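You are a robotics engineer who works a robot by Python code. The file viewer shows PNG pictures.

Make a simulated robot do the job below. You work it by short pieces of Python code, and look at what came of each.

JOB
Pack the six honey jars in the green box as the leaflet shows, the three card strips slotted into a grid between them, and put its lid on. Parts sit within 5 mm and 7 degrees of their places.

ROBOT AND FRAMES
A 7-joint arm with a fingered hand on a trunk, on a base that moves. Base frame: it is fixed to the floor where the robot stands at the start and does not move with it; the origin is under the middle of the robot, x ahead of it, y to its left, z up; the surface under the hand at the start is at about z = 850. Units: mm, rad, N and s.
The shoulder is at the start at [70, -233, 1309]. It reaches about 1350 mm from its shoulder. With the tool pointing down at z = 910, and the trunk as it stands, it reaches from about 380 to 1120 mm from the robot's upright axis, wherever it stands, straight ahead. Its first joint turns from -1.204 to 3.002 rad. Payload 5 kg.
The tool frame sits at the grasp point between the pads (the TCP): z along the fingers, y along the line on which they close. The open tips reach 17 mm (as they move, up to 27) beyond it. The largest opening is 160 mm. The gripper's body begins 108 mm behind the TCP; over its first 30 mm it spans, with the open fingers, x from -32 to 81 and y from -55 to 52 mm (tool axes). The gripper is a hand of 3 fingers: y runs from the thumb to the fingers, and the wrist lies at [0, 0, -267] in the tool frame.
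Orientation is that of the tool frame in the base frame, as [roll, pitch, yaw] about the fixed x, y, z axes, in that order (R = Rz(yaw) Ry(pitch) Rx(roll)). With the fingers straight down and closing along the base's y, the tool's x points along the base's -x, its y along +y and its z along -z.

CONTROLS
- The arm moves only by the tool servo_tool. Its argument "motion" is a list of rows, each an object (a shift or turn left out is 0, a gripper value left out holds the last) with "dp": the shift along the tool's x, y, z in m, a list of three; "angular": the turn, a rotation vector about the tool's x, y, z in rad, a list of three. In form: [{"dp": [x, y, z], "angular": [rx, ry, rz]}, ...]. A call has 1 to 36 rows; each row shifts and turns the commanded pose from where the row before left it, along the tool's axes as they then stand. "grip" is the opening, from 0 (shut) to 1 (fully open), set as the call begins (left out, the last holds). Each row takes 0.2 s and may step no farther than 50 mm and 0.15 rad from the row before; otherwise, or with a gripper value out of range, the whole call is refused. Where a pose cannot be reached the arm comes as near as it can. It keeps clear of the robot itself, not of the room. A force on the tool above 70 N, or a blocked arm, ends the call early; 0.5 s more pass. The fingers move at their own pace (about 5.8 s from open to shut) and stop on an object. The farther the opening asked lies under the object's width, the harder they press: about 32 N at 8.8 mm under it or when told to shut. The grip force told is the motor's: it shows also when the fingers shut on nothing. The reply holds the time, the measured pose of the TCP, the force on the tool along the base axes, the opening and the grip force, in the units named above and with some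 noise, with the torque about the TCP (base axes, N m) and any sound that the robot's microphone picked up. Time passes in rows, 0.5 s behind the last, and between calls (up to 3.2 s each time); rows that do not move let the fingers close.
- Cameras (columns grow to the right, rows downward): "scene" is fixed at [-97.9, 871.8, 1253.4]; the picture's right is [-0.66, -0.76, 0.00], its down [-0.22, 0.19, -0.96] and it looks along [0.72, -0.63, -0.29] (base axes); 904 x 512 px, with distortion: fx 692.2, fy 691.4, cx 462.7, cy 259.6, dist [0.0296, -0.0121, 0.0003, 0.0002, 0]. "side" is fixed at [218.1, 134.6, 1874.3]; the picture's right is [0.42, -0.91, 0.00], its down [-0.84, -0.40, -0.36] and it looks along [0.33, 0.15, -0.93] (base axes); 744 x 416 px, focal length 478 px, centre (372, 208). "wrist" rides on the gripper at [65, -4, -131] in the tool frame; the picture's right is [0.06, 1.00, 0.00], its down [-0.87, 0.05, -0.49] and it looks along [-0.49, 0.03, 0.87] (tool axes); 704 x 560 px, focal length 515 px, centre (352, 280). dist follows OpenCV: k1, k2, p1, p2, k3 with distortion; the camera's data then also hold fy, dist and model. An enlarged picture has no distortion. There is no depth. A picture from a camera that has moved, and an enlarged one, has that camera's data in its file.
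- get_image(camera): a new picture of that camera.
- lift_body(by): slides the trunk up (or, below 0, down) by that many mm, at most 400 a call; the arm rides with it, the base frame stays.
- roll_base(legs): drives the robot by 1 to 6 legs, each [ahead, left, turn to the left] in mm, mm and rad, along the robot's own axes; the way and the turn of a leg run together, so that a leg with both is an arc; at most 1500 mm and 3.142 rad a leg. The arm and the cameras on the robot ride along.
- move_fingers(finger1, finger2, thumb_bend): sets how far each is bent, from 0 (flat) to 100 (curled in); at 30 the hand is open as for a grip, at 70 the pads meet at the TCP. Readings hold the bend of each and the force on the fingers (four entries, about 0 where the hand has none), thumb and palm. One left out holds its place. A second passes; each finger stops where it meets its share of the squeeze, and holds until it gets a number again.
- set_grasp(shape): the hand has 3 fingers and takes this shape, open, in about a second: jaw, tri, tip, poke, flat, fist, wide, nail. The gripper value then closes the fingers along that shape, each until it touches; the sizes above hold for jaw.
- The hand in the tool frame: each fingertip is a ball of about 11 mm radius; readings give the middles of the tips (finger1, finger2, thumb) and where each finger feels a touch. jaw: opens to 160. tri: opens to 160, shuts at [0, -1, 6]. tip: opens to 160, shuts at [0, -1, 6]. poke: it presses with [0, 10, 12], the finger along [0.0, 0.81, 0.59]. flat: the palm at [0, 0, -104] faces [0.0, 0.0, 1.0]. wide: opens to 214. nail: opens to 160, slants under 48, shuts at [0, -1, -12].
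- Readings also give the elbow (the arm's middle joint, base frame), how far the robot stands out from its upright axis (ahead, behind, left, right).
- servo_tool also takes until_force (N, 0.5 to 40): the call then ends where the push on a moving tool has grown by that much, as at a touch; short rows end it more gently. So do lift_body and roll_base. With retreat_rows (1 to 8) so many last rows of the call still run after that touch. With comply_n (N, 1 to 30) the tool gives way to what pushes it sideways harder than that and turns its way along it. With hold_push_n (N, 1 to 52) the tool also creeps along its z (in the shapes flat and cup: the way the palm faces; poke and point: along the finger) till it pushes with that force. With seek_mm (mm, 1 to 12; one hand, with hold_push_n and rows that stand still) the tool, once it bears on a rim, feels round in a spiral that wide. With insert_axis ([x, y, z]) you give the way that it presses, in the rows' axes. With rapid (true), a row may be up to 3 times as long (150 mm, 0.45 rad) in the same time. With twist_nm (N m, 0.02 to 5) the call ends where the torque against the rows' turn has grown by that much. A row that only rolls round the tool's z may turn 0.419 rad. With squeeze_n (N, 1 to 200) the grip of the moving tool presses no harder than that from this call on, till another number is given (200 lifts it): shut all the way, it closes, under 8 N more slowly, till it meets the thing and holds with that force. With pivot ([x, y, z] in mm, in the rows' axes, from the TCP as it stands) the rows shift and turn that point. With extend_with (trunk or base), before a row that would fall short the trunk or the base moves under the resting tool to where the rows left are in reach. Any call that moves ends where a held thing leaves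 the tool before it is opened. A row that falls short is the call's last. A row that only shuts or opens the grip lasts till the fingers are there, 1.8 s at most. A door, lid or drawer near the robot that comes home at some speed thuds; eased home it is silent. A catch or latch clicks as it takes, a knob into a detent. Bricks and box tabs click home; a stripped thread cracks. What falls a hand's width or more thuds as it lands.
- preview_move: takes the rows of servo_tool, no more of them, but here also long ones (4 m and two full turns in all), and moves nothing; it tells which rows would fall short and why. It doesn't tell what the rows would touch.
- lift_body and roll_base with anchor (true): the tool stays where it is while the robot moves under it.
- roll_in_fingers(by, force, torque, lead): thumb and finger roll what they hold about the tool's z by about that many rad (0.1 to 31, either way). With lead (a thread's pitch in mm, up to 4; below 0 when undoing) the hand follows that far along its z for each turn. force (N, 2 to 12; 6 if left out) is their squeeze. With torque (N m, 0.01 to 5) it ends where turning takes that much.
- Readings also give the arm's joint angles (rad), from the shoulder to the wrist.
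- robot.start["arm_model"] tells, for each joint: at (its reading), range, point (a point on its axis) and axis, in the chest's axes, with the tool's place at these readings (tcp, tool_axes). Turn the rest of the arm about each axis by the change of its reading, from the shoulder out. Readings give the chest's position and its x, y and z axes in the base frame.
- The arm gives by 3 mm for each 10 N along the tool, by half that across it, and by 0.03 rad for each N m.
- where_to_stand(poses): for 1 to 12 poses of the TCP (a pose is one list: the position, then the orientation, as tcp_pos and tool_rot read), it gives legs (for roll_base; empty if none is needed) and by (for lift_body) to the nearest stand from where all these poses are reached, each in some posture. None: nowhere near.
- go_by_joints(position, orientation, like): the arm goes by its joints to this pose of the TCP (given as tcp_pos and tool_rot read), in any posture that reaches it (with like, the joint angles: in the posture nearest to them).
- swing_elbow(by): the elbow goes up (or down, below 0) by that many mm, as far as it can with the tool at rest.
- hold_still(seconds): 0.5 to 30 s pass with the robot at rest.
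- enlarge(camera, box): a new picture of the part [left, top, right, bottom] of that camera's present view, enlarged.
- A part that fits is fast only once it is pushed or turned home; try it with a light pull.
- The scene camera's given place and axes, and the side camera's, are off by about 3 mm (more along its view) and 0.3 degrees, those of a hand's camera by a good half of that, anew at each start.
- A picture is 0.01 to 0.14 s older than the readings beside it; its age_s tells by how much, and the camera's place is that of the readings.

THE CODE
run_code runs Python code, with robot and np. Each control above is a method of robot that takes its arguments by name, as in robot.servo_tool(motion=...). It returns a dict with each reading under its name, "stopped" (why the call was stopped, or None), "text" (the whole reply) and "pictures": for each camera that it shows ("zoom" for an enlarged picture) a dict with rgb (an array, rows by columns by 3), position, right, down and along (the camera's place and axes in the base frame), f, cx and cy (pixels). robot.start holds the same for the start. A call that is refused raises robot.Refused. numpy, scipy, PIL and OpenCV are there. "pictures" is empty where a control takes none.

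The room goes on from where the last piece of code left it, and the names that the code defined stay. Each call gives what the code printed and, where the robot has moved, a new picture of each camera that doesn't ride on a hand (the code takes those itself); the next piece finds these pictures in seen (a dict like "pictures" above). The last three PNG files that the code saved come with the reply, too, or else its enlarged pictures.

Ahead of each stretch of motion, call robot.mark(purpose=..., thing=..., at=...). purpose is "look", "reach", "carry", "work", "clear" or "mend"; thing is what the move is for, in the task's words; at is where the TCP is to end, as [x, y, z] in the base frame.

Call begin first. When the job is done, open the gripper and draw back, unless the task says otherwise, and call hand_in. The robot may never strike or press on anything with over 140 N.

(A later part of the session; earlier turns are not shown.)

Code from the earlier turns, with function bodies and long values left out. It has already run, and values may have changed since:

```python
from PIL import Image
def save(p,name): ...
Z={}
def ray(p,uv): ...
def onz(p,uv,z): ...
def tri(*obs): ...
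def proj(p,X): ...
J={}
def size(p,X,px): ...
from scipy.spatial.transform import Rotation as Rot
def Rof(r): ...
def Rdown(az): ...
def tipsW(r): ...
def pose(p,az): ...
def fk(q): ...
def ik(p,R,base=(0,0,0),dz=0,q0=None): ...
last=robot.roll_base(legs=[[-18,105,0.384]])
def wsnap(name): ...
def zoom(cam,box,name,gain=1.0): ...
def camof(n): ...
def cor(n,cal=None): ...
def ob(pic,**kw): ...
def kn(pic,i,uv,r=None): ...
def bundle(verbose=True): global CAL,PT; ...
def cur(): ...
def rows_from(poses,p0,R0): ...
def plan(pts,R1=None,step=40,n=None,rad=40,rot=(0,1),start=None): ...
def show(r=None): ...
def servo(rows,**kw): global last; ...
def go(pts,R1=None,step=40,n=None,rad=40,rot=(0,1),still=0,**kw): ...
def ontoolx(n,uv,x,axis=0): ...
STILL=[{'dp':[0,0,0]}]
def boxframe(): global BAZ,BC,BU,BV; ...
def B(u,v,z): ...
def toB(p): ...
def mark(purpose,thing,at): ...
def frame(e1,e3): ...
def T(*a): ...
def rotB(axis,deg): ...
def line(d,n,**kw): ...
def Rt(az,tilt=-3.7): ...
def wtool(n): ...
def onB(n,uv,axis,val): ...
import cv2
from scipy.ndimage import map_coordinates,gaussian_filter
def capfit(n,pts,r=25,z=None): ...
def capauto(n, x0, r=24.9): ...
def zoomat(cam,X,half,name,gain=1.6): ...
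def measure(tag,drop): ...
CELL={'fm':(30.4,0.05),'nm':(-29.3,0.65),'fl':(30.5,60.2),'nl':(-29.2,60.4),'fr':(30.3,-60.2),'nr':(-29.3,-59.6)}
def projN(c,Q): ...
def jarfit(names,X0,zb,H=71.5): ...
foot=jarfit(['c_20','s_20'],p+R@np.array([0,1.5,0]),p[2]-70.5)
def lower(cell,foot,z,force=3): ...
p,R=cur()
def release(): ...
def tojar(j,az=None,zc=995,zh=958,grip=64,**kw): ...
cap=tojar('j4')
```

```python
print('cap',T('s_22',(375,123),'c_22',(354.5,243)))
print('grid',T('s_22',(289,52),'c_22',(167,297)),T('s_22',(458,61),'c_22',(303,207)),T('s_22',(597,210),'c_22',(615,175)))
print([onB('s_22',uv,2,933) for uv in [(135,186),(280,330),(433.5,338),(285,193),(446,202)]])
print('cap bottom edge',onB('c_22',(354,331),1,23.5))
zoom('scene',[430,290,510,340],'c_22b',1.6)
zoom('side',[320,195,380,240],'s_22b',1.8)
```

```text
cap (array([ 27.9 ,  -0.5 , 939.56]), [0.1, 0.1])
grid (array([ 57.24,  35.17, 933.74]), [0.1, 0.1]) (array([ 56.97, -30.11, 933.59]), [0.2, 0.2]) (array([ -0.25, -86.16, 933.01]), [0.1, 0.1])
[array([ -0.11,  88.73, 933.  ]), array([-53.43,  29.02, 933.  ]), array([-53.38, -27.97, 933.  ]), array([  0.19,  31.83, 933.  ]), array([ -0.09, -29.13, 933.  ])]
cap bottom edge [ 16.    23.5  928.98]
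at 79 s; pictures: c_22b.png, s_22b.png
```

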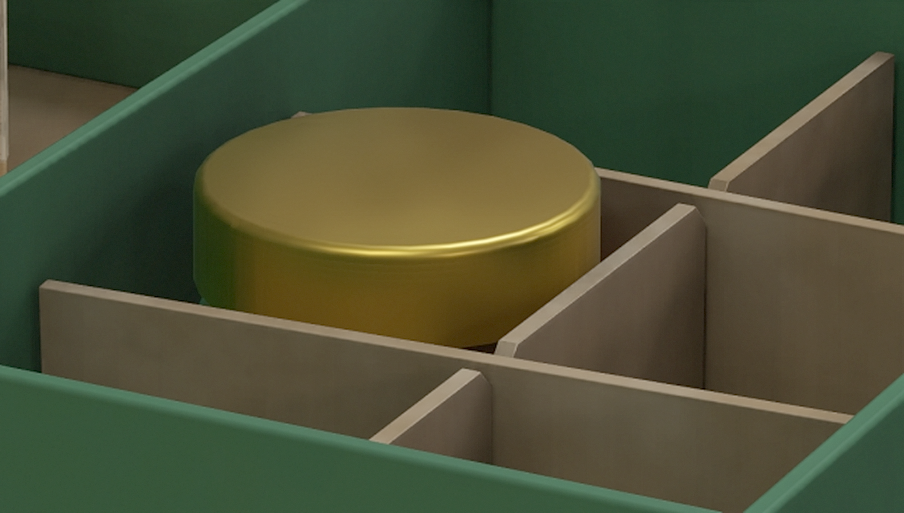

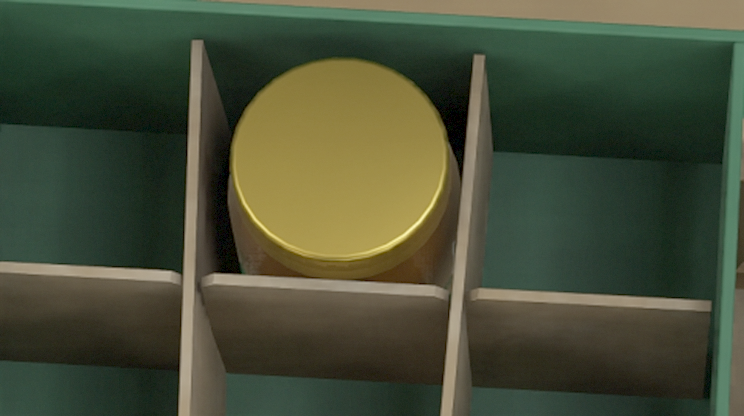

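```python
def grasp(cap,tz=0.2):
    p,R=cur()
    go([p+R@(np.array(cap)-[-0.2,3.0,tz])],n=4,grip=54/160)
    servo(STILL*2,grip=0,squeeze_n=14)
    zoom('wrist',[220,130,490,370],'wg',1.6);c=capauto('wg',[0,3,0])[0];print('gripped',c)
    f=last['finger forces'];assert min(f[0],f[1])>3 and f[4]>8 and c[2]<2.2
    return c
def carry(cell,c,tag,az=None,**kw):
    az=BAZ+90 if az is None else az;R1=Rdown(az)
    p,R=cur();t=B(*CELL[cell],1023+c[2])-R1@np.array([c[0]+0.3,c[1]-1.7,0])
    mark('carry','honey jar',[t[0],t[1],953 if cell[1]=='m' else 967])
    go([[p[0],p[1],1048],[t[0],t[1],1048],t],R1,step=28,still=1,**{'rad':35,**kw})
    return measure(tag,71.8+c[2])
CELL['nm']=(-29.8,0.9)
c=grasp(cap)
foot=carry('nm',c,'23')
```

```text
{'t': 80.1, 'stopped': None, 'tcp_pos': [708.5, 278.4, 935.3], 'tool_rot': [-3.137, -0.003, -2.761], 'ft_force': [0.8, 0.2, -0.9], 'moment': [0.0, -0.03, 0.02], 'width': 53.7, 'finger_force': 0.1, 'finger forces': [0.0, 0.0, 0.0, 0.1, 0.0, 0.0], 'fingertips': [[14.8, 37.0, 5.9], [-14.8, 38.1, 5.0], [-1.2, -39.0, 4.6]], 'joint angles': [1.923, 0.456, -2.121, 1.806, -1.129, 0.215, 1.316]}
   > joints allow a turn about the tool's z of: [1.745, -4.363]
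{'t': 81.6, 'stopped': None, 'tcp_pos': [708.6, 278.2, 935.1], 'tool_rot': [-3.137, -0.005, -2.761], 'ft_force': [0.5, -0.7, 0.3], 'moment': [-0.04, -0.02, -0.02], 'width': 40.1, 'finger_force': 14.5, 'finger forces': [6.1, 5.9, 0.1, 0.0, 13.1, 0.1], 'fingertips': [[14.4, 32.1, 5.2], [-15.4, 31.6, 6.3], [0.2, -32.0, 4.9]], 'joint angles': [1.923, 0.456, -2.121, 1.806, -1.129, 0.215, 1.316]}
   > mean force: [0.09, -0.32, -0.06]
   > touch: [[12.1, 23.4, 7.3], [-11.0, 23.8, 6.7], [0.2, -23.9, 5.5]]
   > joints allow a turn about the tool's z of: [1.745, -4.363]
gripped [0.16 2.96 0.02]
{'t': 85.5, 'stopped': None, 'tcp_pos': [466.0, 312.5, 1021.8], 'tool_rot': [-3.139, 0.004, -2.763], 'ft_force': [-0.2, -0.6, -2.2], 'moment': [0.05, 0.0, -0.01], 'width': 40.1, 'finger_force': 13.9, 'finger forces': [6.1, 5.9, 0.1, 0.0, 12.3, 0.1], 'fingertips': [[14.4, 32.1, 5.2], [-15.4, 31.6, 6.3], [0.2, -32.0, 4.9]], 'joint angles': [2.035, 0.34, -1.92, 2.236, -1.164, 0.225, 1.871]}
   > touch: [[12.0, 23.4, 7.4], [-11.6, 24.2, 6.5], [0.1, -22.7, 4.5]]
   > joints allow a turn about the tool's z of: [1.047, -4.887]
cap in tool (array([ 1.55,  2.87, -1.51]), np.float64(0.12293779139895378))
tcp [ -28.05    0.19 1021.8 ]
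c_23 [ 1.34 -0.2  -0.8 ]
s_23 [ 1.38 -0.1  -0.6 ]
side only [-28.6    1.44 949.98]
foot [-28.2    1.54 949.98]
at 85 s; pictures: scene, side, w23.png, c_23.png, s_23.png
```

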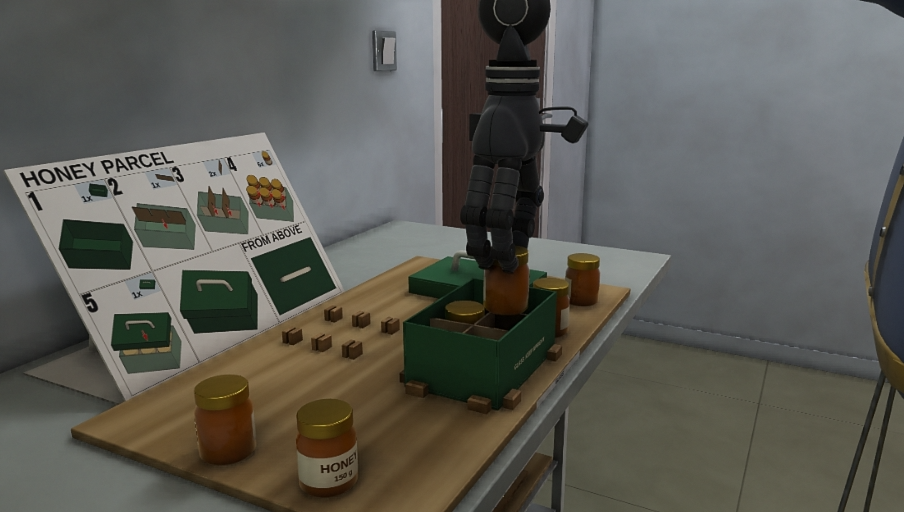

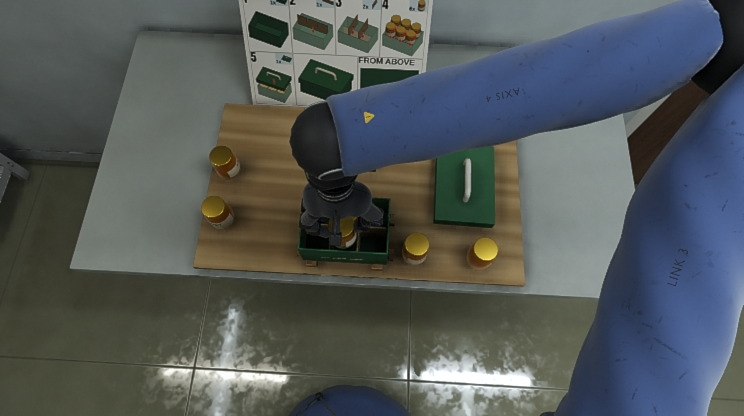

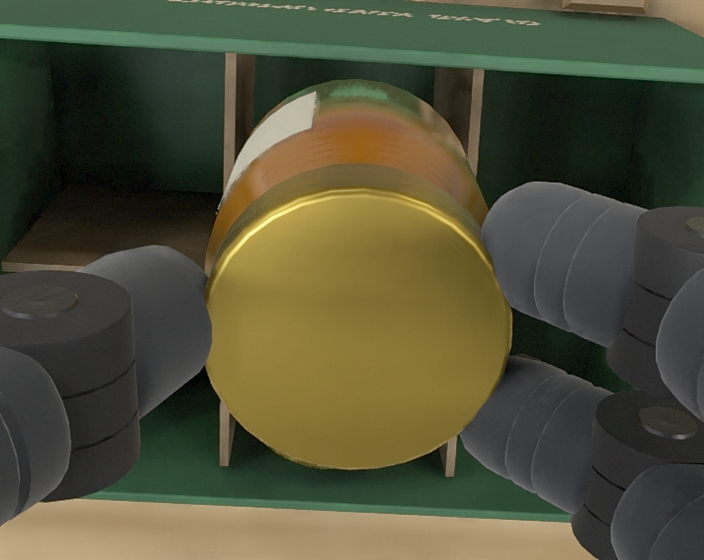

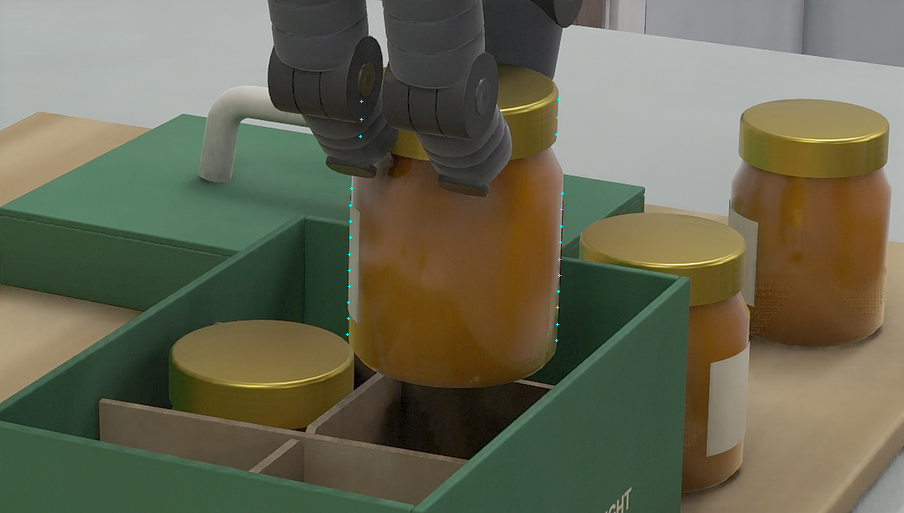

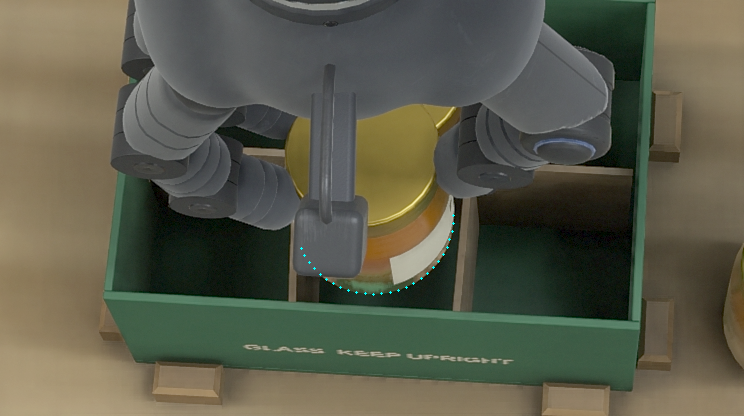

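```python
CELL['nm']=(-29.4,0.9)
lower('nm',foot,953.3)
p,R=cur()
zoom('wrist',[200,60,510,390],'w24',1.6)
zoomat('scene',p-[0,0,5],45,'c_24');zoomat('side',p-[0,0,40],35,'s_24',1.8)
```

```text
{'t': 89.2, 'stopped': None, 'tcp_pos': [463.8, 309.6, 953.3], 'tool_rot': [-3.141, 0.004, -2.763], 'ft_force': [-0.5, 1.5, -2.3], 'moment': [-0.01, 0.04, -0.01], 'width': 40.1, 'finger_force': 14.0, 'finger forces': [6.0, 5.9, 0.0, 0.0, 12.4, 0.1], 'fingertips': [[14.4, 32.1, 5.2], [-15.4, 31.6, 6.3], [0.2, -32.0, 4.9]], 'joint angles': [1.939, 0.316, -1.979, 2.224, -1.138, 0.101, 1.864]}
   > touch: [[12.0, 23.4, 7.2], [-11.6, 24.5, 6.8], [-0.3, -23.6, 5.0]]
   > joints allow a turn about the tool's z of: [1.047, -4.887]
[-31.18  -1.68 953.3 ]
at 89 s; pictures: scene, side, w24.png, c_24.png, s_24.png
```

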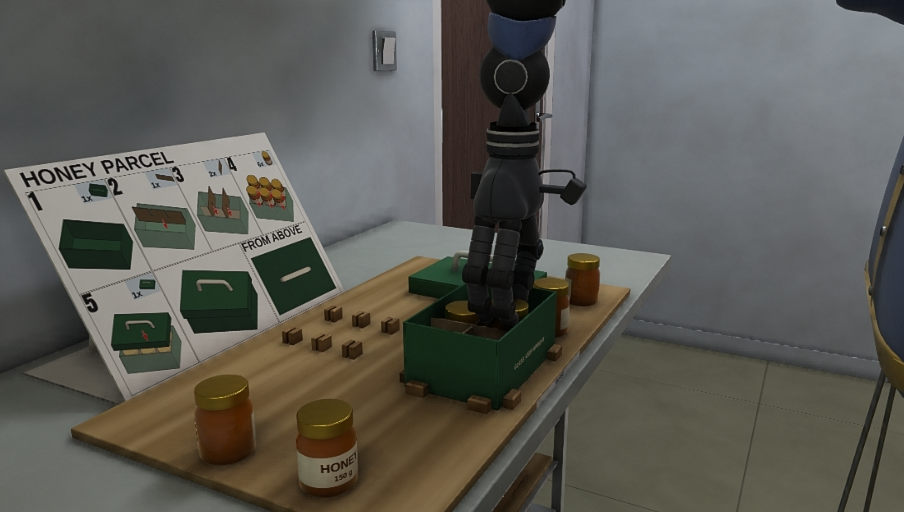

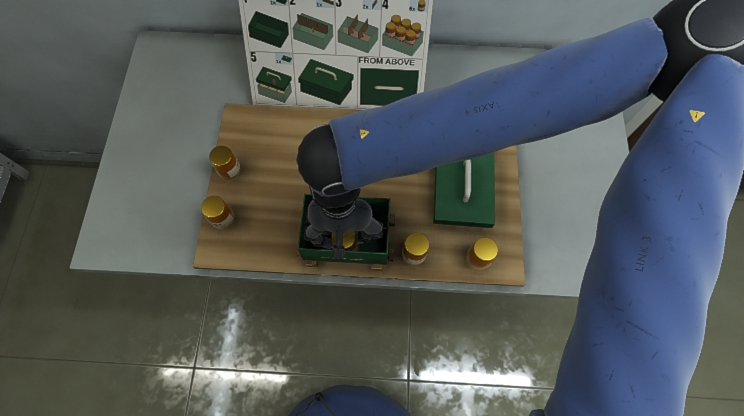

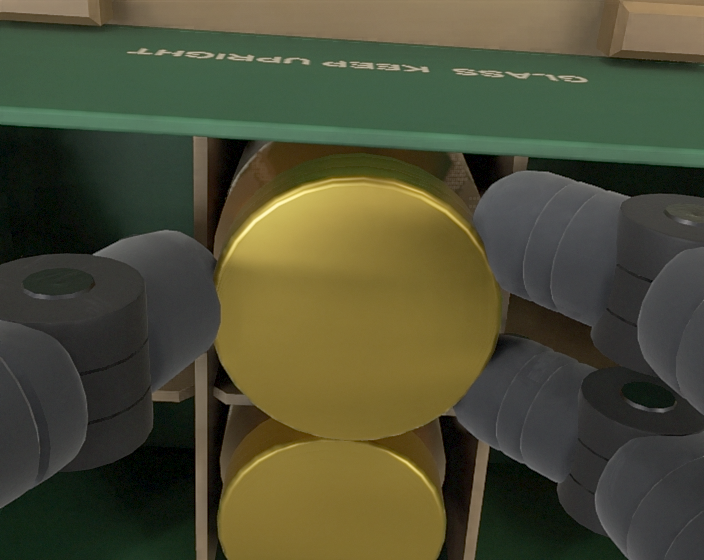

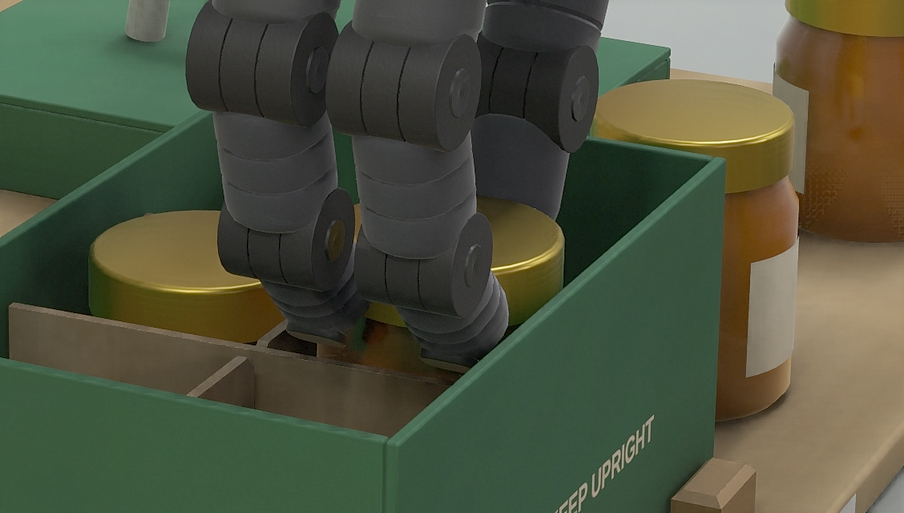

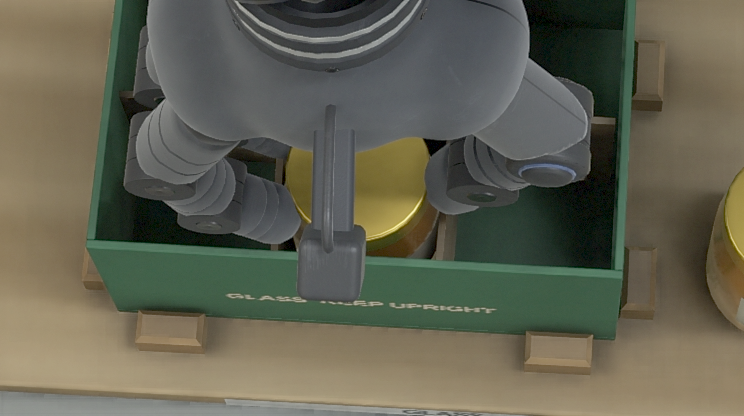

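```python
release()
cap=tojar('j2')
zoom('side',[292,190,400,265],'s_25',1.8)
zoom('scene',[400,270,565,350],'c_25',1.6)
```

```text
{'t': 90.4, 'stopped': None, 'tcp_pos': [465.4, 310.1, 954.6], 'tool_rot': [-3.141, 0.004, -2.763], 'ft_force': [0.6, 0.3, 0.6], 'moment': [-0.03, 0.0, -0.01], 'width': 48.1, 'finger_force': 0.0, 'finger forces': [0.1, 0.0, 0.1, 0.1, 0.0, 0.0], 'fingertips': [[15.5, 34.9, 7.0], [-15.2, 35.1, 5.7], [-0.3, -37.5, 5.4]], 'joint angles': [1.941, 0.316, -1.979, 2.224, -1.14, 0.103, 1.864]}
   > mean force: [-0.07, 0.08, -1.19]
   > joints allow a turn about the tool's z of: [1.047, -4.887]
{'t': 95.1, 'stopped': None, 'tcp_pos': [520.4, 643.0, 956.5], 'tool_rot': [-3.138, -0.003, -2.762], 'ft_force': [0.2, 0.5, -0.1], 'moment': [-0.01, -0.01, 0.0], 'width': 62.3, 'finger_force': 0.1, 'finger forces': [0.1, 0.0, 0.1, 0.0, 0.0, 0.0], 'fingertips': [[15.1, 41.4, 7.2], [-14.8, 41.9, 5.8], [-0.2, -43.0, 4.9]], 'joint angles': [1.883, -0.19, -1.988, 1.393, -1.154, 0.382, 1.602]}
   > joints allow a turn about the tool's z of: [1.396, -2.269]
cap (array([-1.25,  2.28, 22.95]), np.float64(0.039174167132093984))
at 95 s; pictures: scene, side, wj2.png, s_25.png, c_25.png
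```

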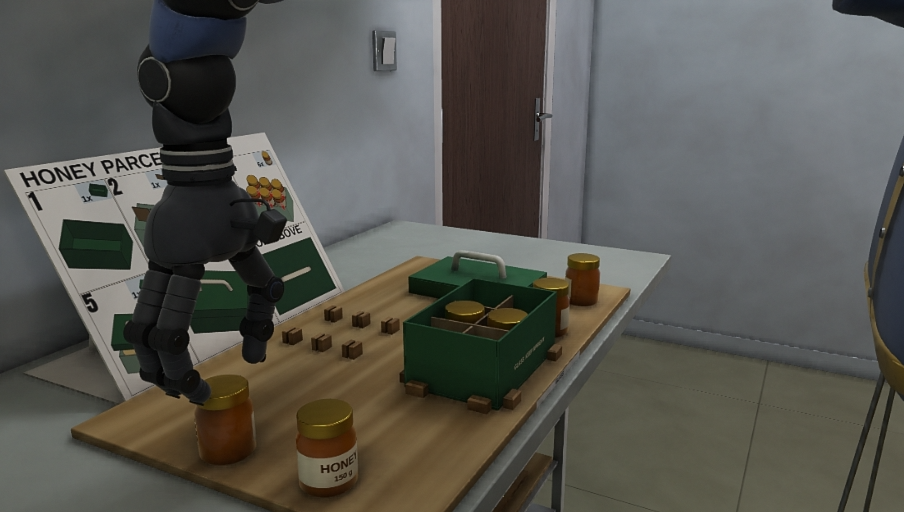

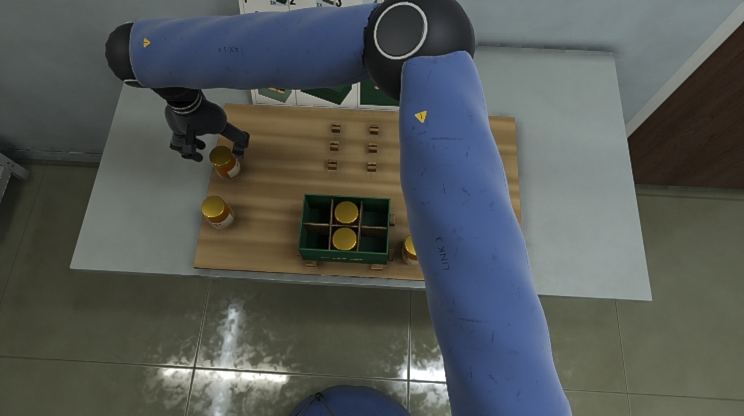

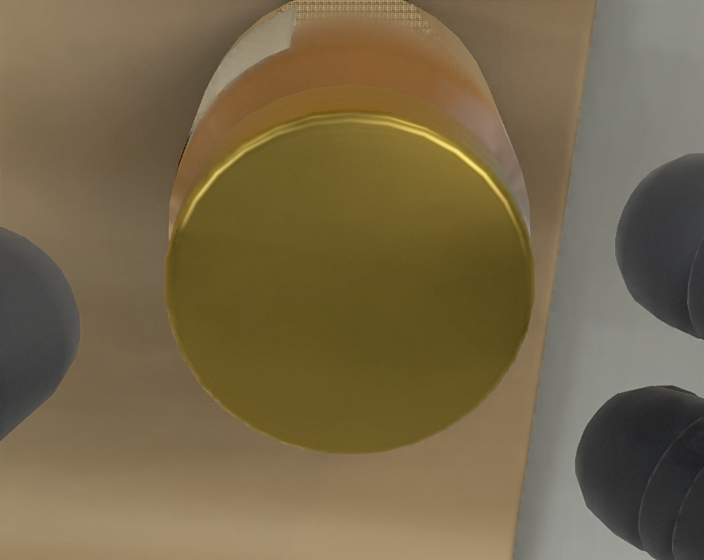

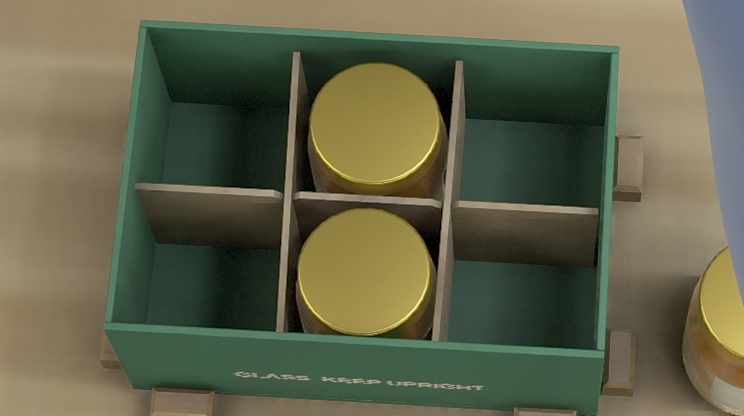

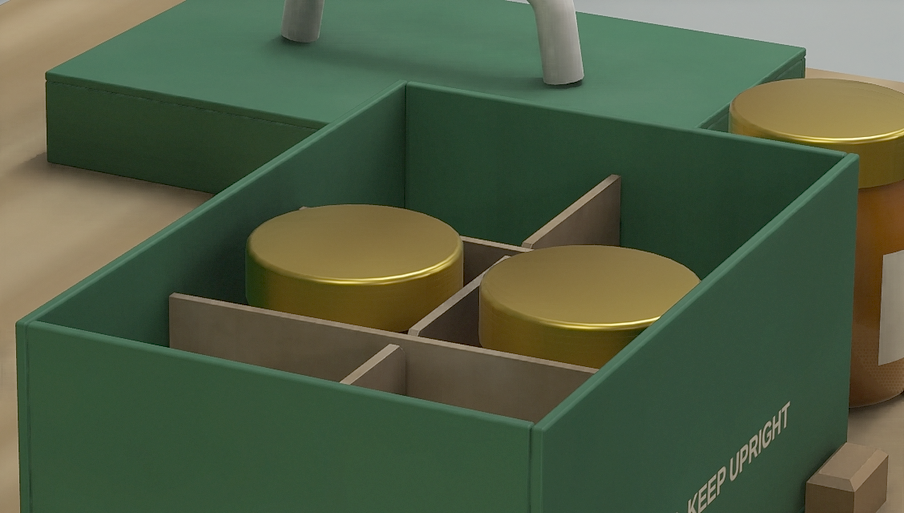

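```python
print([onB('s_25',uv,2,933.3) for uv in [(296,53),(280,330),(459,61),(436,338),(136,186),(597,210)]],T('s_25',(365,272),'c_25',(590,286)))
def RX(t): return Rot.from_euler('x',np.radians(t)).as_matrix()
def grasp(cap,tz=0.2,tilt=0):
    p,R=cur()
    go([p+R@(np.array(cap)-[-0.2,3.0,tz])],R@RX(tilt),n=4,grip=54/160)
    zoom('wrist',[220,130,490,370],'wg',1.6);c=capauto('wg',[0,3,tz])[0];print('before',c)
    dz=c[2]-tz
    servo([{'dp':[0,0,float(dz/1000) if abs(dz)>0.9 else 0]}]+STILL,grip=0,squeeze_n=14)
    zoom('wrist',[220,130,490,370],'wg',1.6);c=capauto('wg',[0,3,tz])[0];print('gripped',c)
    f=last['finger forces'];assert min(f[0],f[1])>3 and f[4]>8 and c[2]<tz+1.5
    return c
def carry(cell,c,tag,az=None,tilt=0,**kw):
    az=BAZ+90 if az is None else az;R1=Rdown(az)
    p,R=cur();t=B(*CELL[cell],1024+c[2])-R1@np.array([c[0]+0.3,c[1]-1.7,0])
    mark('carry','honey jar',[t[0],t[1],965])
    go([[p[0],p[1],1048],[t[0],t[1],1048],t],R1@RX(tilt),step=28,still=1,**{'rad':35,**kw})
    return measure(tag,71.8+c[2])
CELL['fl']=(30.4,60.8)
c=grasp(cap,1.5,-1.8)
foot=carry('fl',c,'26',tilt=-1.8,rad=50)
```

```text
[array([ 57.21,  32.52, 933.3 ]), array([-53.51,  28.98, 933.3 ]), array([ 57.3 , -30.42, 933.3 ]), array([-53.42, -28.91, 933.3 ]), array([ -0.2,  88.3, 933.3]), array([ -0.27, -86.14, 933.3 ])] (array([-30.8 ,  -1.1 , 939.37]), [0.5, 0.5])
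{'t': 96.1, 'stopped': None, 'tcp_pos': [523.3, 643.4, 935.3], 'tool_rot': [3.114, -0.004, -2.761], 'ft_force': [0.4, 0.1, -0.4], 'moment': [-0.03, 0.01, -0.01], 'width': 53.2, 'finger_force': 0.1, 'finger forces': [0.0, 0.0, 0.0, 0.0, 0.0, 0.1], 'fingertips': [[15.5, 37.1, 6.3], [-15.4, 37.7, 5.9], [0.5, -39.0, 5.0]], 'joint angles': [1.848, -0.171, -1.99, 1.407, -1.122, 0.342, 1.606]}
   > joints allow a turn about the tool's z of: [1.571, -2.443]
before [-0.14  2.86  1.05]
{'t': 97.5, 'stopped': None, 'tcp_pos': [523.4, 643.4, 935.4], 'tool_rot': [3.114, -0.004, -2.761], 'ft_force': [-0.6, -0.3, -1.3], 'moment': [0.0, 0.0, -0.01], 'width': 40.8, 'finger_force': 14.2, 'finger forces': [6.3, 5.8, 0.0, 0.1, 12.9, 0.1], 'fingertips': [[15.0, 30.7, 5.9], [-15.3, 31.2, 5.1], [0.1, -31.7, 5.0]], 'joint angles': [1.848, -0.169, -1.988, 1.408, -1.122, 0.34, 1.606]}
   > mean force: [-0.04, 0.0, 0.13]
   > touch: [[10.9, 24.0, 6.0], [-12.0, 23.8, 6.1], [-1.2, -22.0, 5.2]]
   > joints allow a turn about the tool's z of: [1.571, -2.443]
gripped [-0.55  2.92  1.83]
{'t': 102.2, 'stopped': None, 'tcp_pos': [497.0, 389.3, 1025.8], 'tool_rot': [3.109, 0.002, -2.751], 'ft_force': [-0.1, 0.2, -3.1], 'moment': [0.0, -0.04, -0.02], 'width': 40.8, 'finger_force': 14.0, 'finger forces': [6.3, 6.1, 0.1, 0.0, 12.7, 0.1], 'fingertips': [[15.0, 30.7, 5.9], [-15.3, 31.2, 5.1], [0.1, -31.7, 5.0]], 'joint angles': [2.002, 0.265, -1.906, 2.054, -1.157, 0.257, 1.775]}
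   > touch: [[10.7, 23.7, 6.3], [-12.1, 24.5, 5.7], [-1.4, -21.9, 4.9]]
   > joints allow a turn about the tool's z of: [1.222, -4.887]
cap in tool (array([-0.95,  2.88,  2.54]), np.float64(0.07620674553280615))
tcp [  29.36   59.88 1025.8 ]
c_26 [ 0.95  0.4  -0.4 ]
s_26 [1.7 0.1 1. ]
side only [ 30.24  61.84 952.17]
foot [ 29.67  61.61 952.17]
at 102 s; pictures: scene, side, w26.png, c_26.png, s_26.png
```

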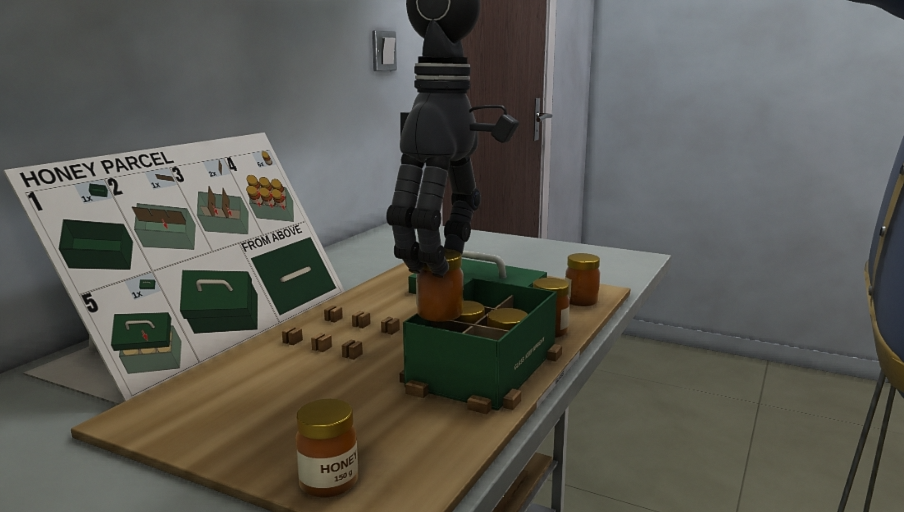

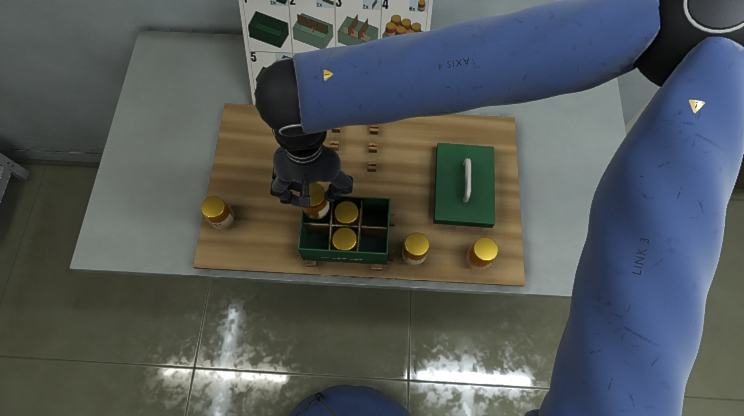

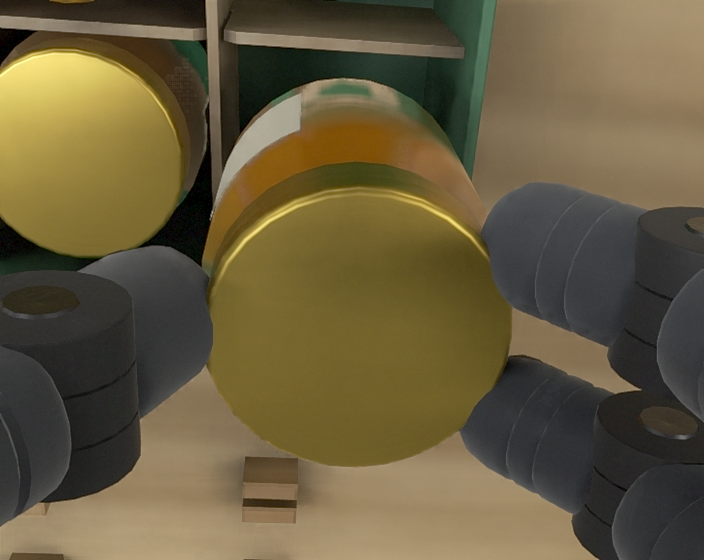

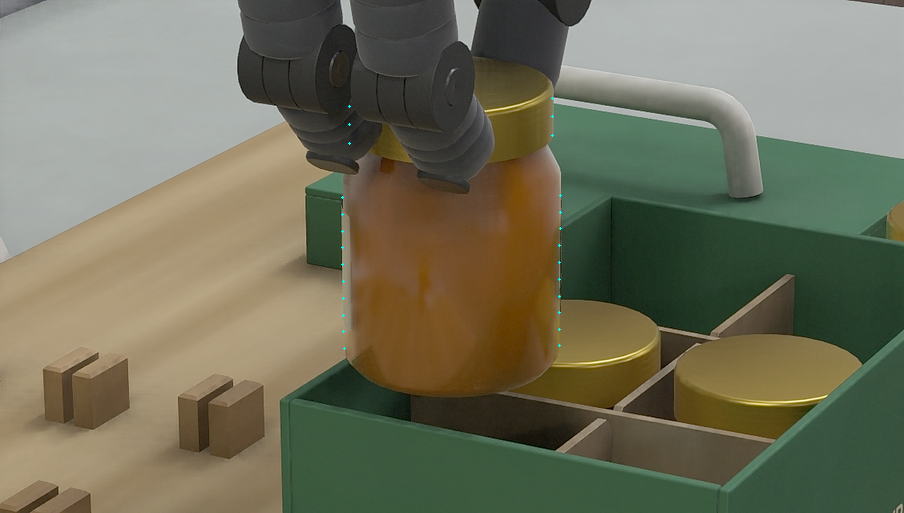

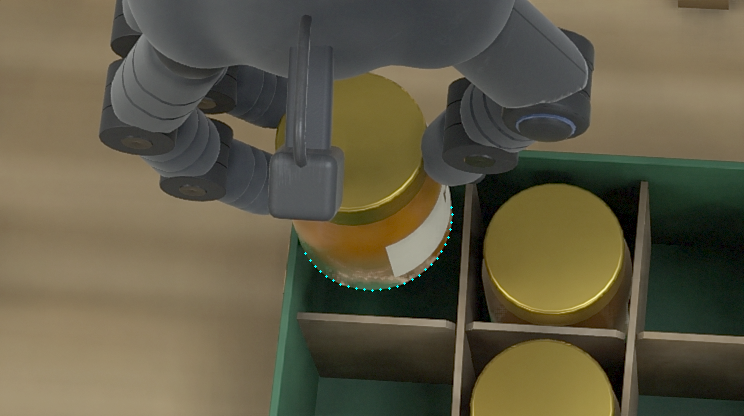

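```python
def look(tag):
    p,R=cur()
    zoom('wrist',[200,60,510,390],'w'+tag,1.6)
    zoomat('scene',p-[0,0,10],45,'c_'+tag);zoomat('side',p-[0,0,40],35,'s_'+tag,1.8)
lower('fl',foot,965.8)
look('27')
```

```text
{'t': 105.6, 'stopped': None, 'tcp_pos': [498.4, 389.8, 964.8], 'tool_rot': [3.109, 0.002, -2.751], 'ft_force': [-0.6, -0.2, -2.6], 'moment': [-0.03, 0.01, -0.01], 'width': 40.8, 'finger_force': 14.4, 'finger forces': [6.3, 6.0, 0.0, 0.0, 12.8, 0.0], 'fingertips': [[15.0, 30.7, 5.9], [-15.3, 31.2, 5.1], [0.1, -31.7, 5.0]], 'joint angles': [1.927, 0.246, -1.958, 2.044, -1.124, 0.164, 1.768]}
   > touch: [[11.8, 24.7, 6.0], [-11.6, 23.9, 6.3], [-2.0, -23.2, 4.8]]
   > joints allow a turn about the tool's z of: [1.222, -4.887]
[ 30.84  59.82 964.8 ]
at 106 s; pictures: scene, side, w27.png, c_27.png, s_27.png
```

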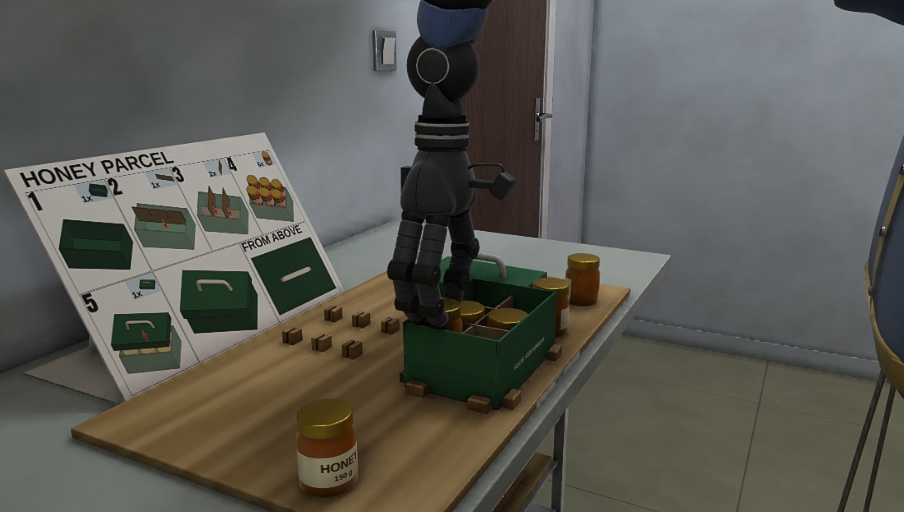

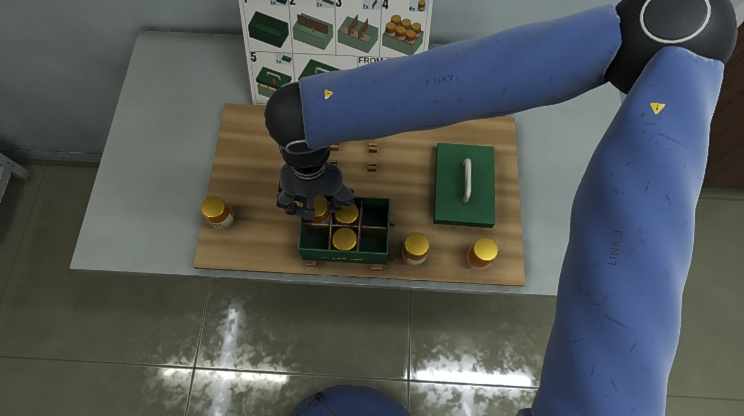

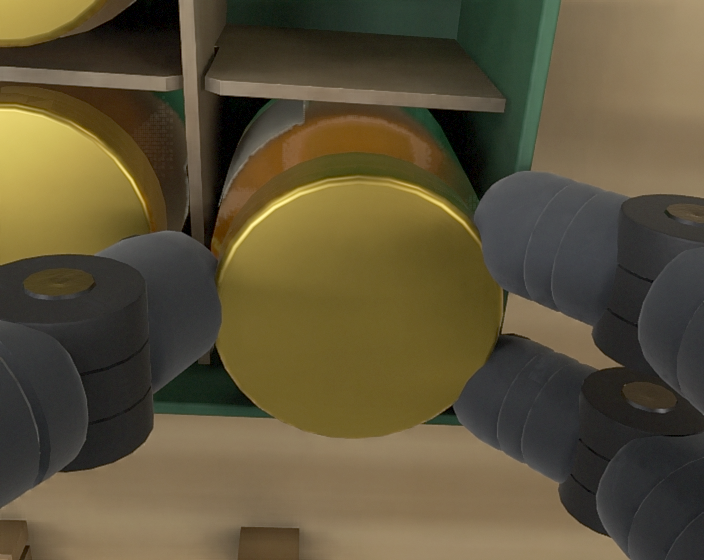

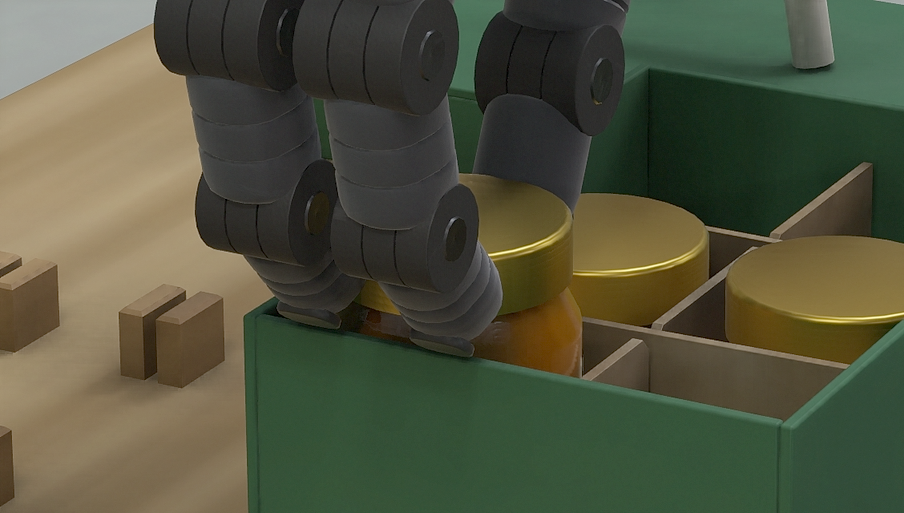

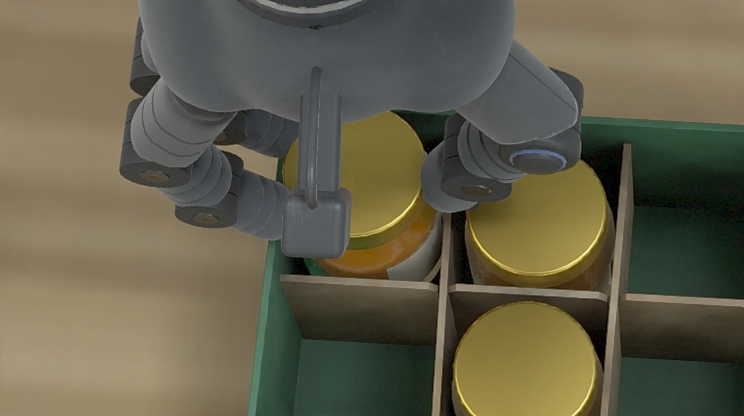

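```python
def tojar(j,az=None,zc=992,zh=958,grip=64,tilt=0,**kw):
    az=BAZ+90 if az is None else az;R=Rdown(az);g=J[j]-1.3*R[:,1];p,_=cur()
    mark('reach','honey jar',[g[0],g[1],935])
    go([[p[0],p[1],zc],[g[0],g[1],zc],[g[0],g[1],zh]],R@RX(tilt),step=28,rad=22,grip=grip/160,**kw)
    zoom('wrist',[220,100,490,330],'w'+j,1.6);c=capauto('w'+j,[0,2.5,zh-935]);print('cap',c);return c[0]
release()
cap=tojar('j3',tilt=-1.8)
zoom('side',[292,190,400,265],'s_28',1.8)
zoom('scene',[400,270,565,350],'c_28',1.6)
```

```text
{'t': 106.8, 'stopped': None, 'tcp_pos': [498.8, 389.5, 965.2], 'tool_rot': [3.109, 0.002, -2.751], 'ft_force': [0.0, -0.5, 0.0], 'moment': [-0.01, 0.01, 0.02], 'width': 48.8, 'finger_force': 0.1, 'finger forces': [0.0, 0.0, 0.0, 0.0, 0.1, 0.1], 'fingertips': [[14.9, 34.9, 6.7], [-14.7, 35.3, 5.3], [0.2, -36.4, 5.9]], 'joint angles': [1.927, 0.248, -1.958, 2.044, -1.124, 0.164, 1.766]}
   > mean force: [-0.04, -0.02, -0.78]
   > joints allow a turn about the tool's z of: [1.222, -4.887]
{'t': 110.6, 'stopped': None, 'tcp_pos': [412.6, 594.0, 958.9], 'tool_rot': [3.11, 0.0, -2.764], 'ft_force': [-0.1, -0.4, 1.4], 'moment': [-0.02, -0.01, 0.01], 'width': 63.1, 'finger_force': 0.0, 'finger forces': [0.0, 0.0, 0.0, 0.1, 0.1, 0.0], 'fingertips': [[15.4, 42.5, 6.5], [-14.3, 42.0, 5.6], [0.0, -44.1, 4.9]], 'joint angles': [1.887, -0.133, -1.895, 1.696, -1.138, 0.253, 1.845]}
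   > joints allow a turn about the tool's z of: [1.222, -3.142]
cap (array([ 0.84,  1.73, 23.64]), np.float64(0.04860391103448691))
at 111 s; pictures: scene, side, wj3.png, s_28.png, c_28.png
```

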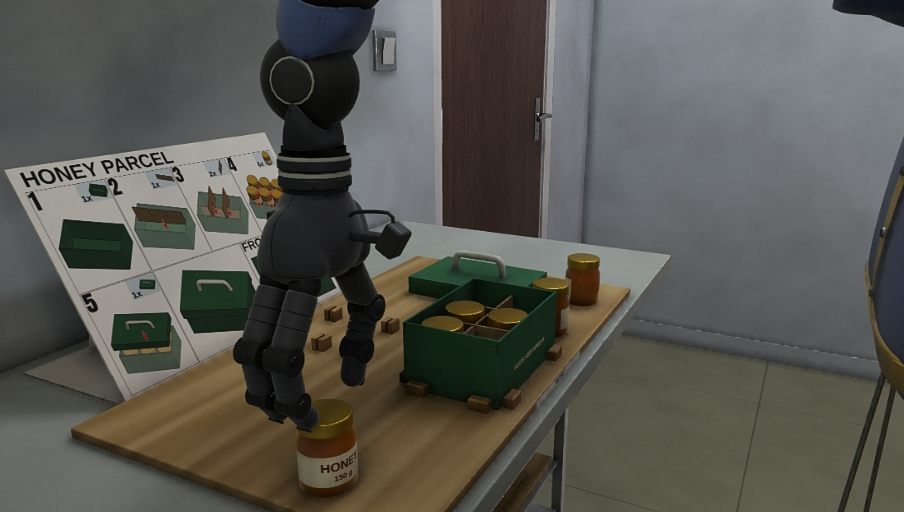

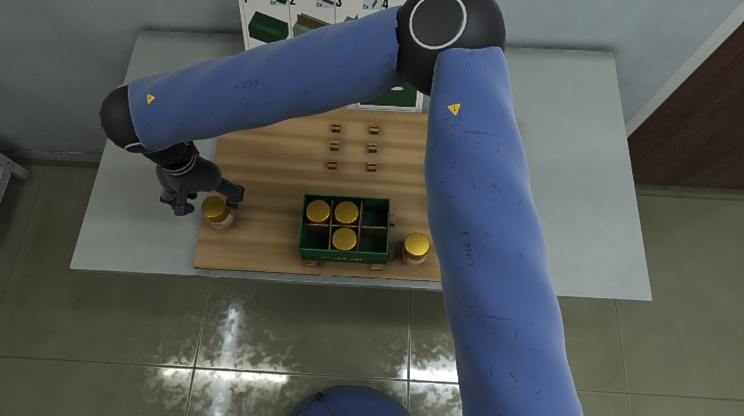

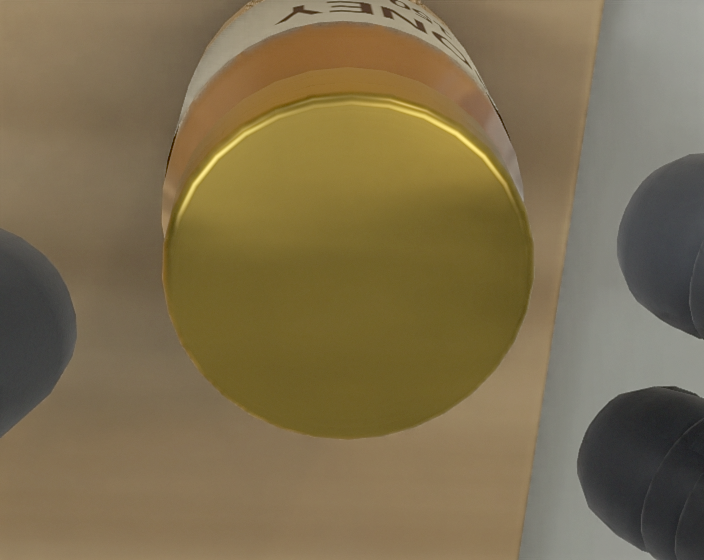

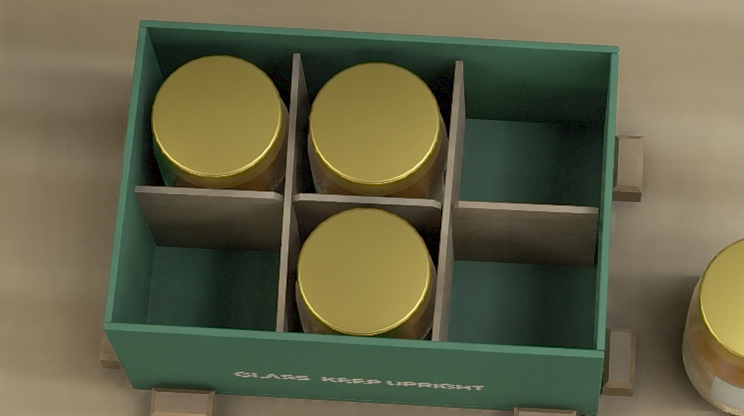

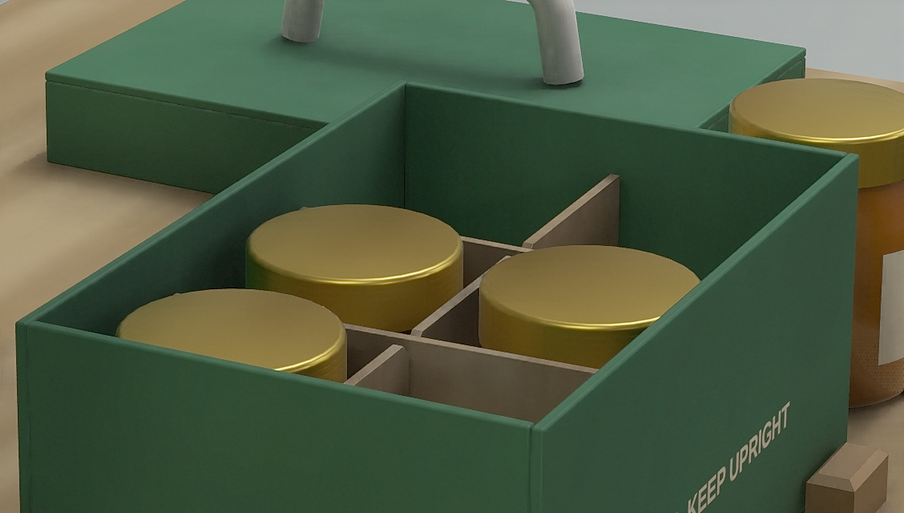

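```python
print([onB('s_28',uv,2,933.3) for uv in [(280,330),(284,260),(135,189),(210,193),(597,210)]],onB('s_28',(200,325),2,947.4),T('s_28',(217.5,117),'c_28',(232,333)))
CELL['nl']=(-29.9,60.0)
c=grasp(cap,1.3)
foot=carry('nl',c,'29',tilt=-1.8,rad=50)
```

```text
[array([-53.51,  28.98, 933.3 ]), array([-26.36,  29.87, 933.3 ]), array([ -1.41,  88.55, 933.3 ]), array([ -1.46,  60.08, 933.3 ]), array([ -0.27, -86.14, 933.3 ])] [-57.23  56.75 947.4 ] (array([ 27.15,  59.37, 939.52]), [0.2, 0.2])
{'t': 111.8, 'stopped': None, 'tcp_pos': [410.9, 592.7, 935.1], 'tool_rot': [3.11, 0.0, -2.764], 'ft_force': [0.1, 0.2, 0.0], 'moment': [-0.02, 0.0, -0.01], 'width': 53.4, 'finger_force': 0.0, 'finger forces': [0.0, 0.0, 0.0, 0.0, 0.0, 0.1], 'fingertips': [[14.5, 36.4, 5.2], [-14.6, 37.3, 5.7], [0.3, -38.9, 5.3]], 'joint angles': [1.857, -0.138, -1.913, 1.695, -1.129, 0.225, 1.845]}
   > joints allow a turn about the tool's z of: [1.222, -2.967]
before [-0.62  3.6   0.86]
{'t': 113.0, 'stopped': None, 'tcp_pos': [411.0, 592.8, 934.7], 'tool_rot': [3.11, 0.0, -2.764], 'ft_force': [-0.1, 0.2, 0.0], 'moment': [0.01, 0.0, 0.01], 'width': 41.3, 'finger_force': 14.1, 'finger forces': [6.5, 6.3, 0.0, 0.1, 12.8, 0.0], 'fingertips': [[14.8, 31.3, 6.1], [-14.9, 31.2, 5.9], [0.4, -30.8, 5.1]], 'joint angles': [1.857, -0.138, -1.913, 1.695, -1.129, 0.223, 1.845]}
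   > mean force: [-0.11, 0.53, 0.11]
   > touch: [[11.3, 24.3, 5.9], [-11.1, 24.8, 6.0], [0.3, -22.3, 4.8]]
   > joints allow a turn about the tool's z of: [1.222, -2.967]
gripped [-0.9   3.51  1.02]
{'t': 117.4, 'stopped': None, 'tcp_pos': [441.9, 366.7, 1026.1], 'tool_rot': [3.11, 0.0, -2.764], 'ft_force': [-0.2, 0.0, -1.5], 'moment': [0.0, -0.04, 0.01], 'width': 40.9, 'finger_force': 13.9, 'finger forces': [6.4, 6.3, 0.0, 0.0, 12.9, 0.0], 'fingertips': [[14.8, 31.3, 6.1], [-14.9, 31.2, 5.9], [0.4, -30.8, 5.1]], 'joint angles': [1.99, 0.264, -1.852, 2.175, -1.178, 0.229, 1.909]}
   > touch: [[11.9, 23.2, 6.4], [-11.0, 24.2, 6.1], [-0.4, -21.7, 5.0]]
   > joints allow a turn about the tool's z of: [1.047, -4.887]
cap in tool (array([ 0.97,  2.83, -1.42]), np.float64(0.24496072684370418))
tcp [ -30.2    59.46 1026.1 ]
c_29 [1.2 0.4 0.4]
s_29 [1.61 0.2  0.6 ]
side only [-29.73  61.4  953.28]
foot [-29.91  61.31 953.28]
at 117 s; pictures: scene, side, w29.png, c_29.png, s_29.png
```

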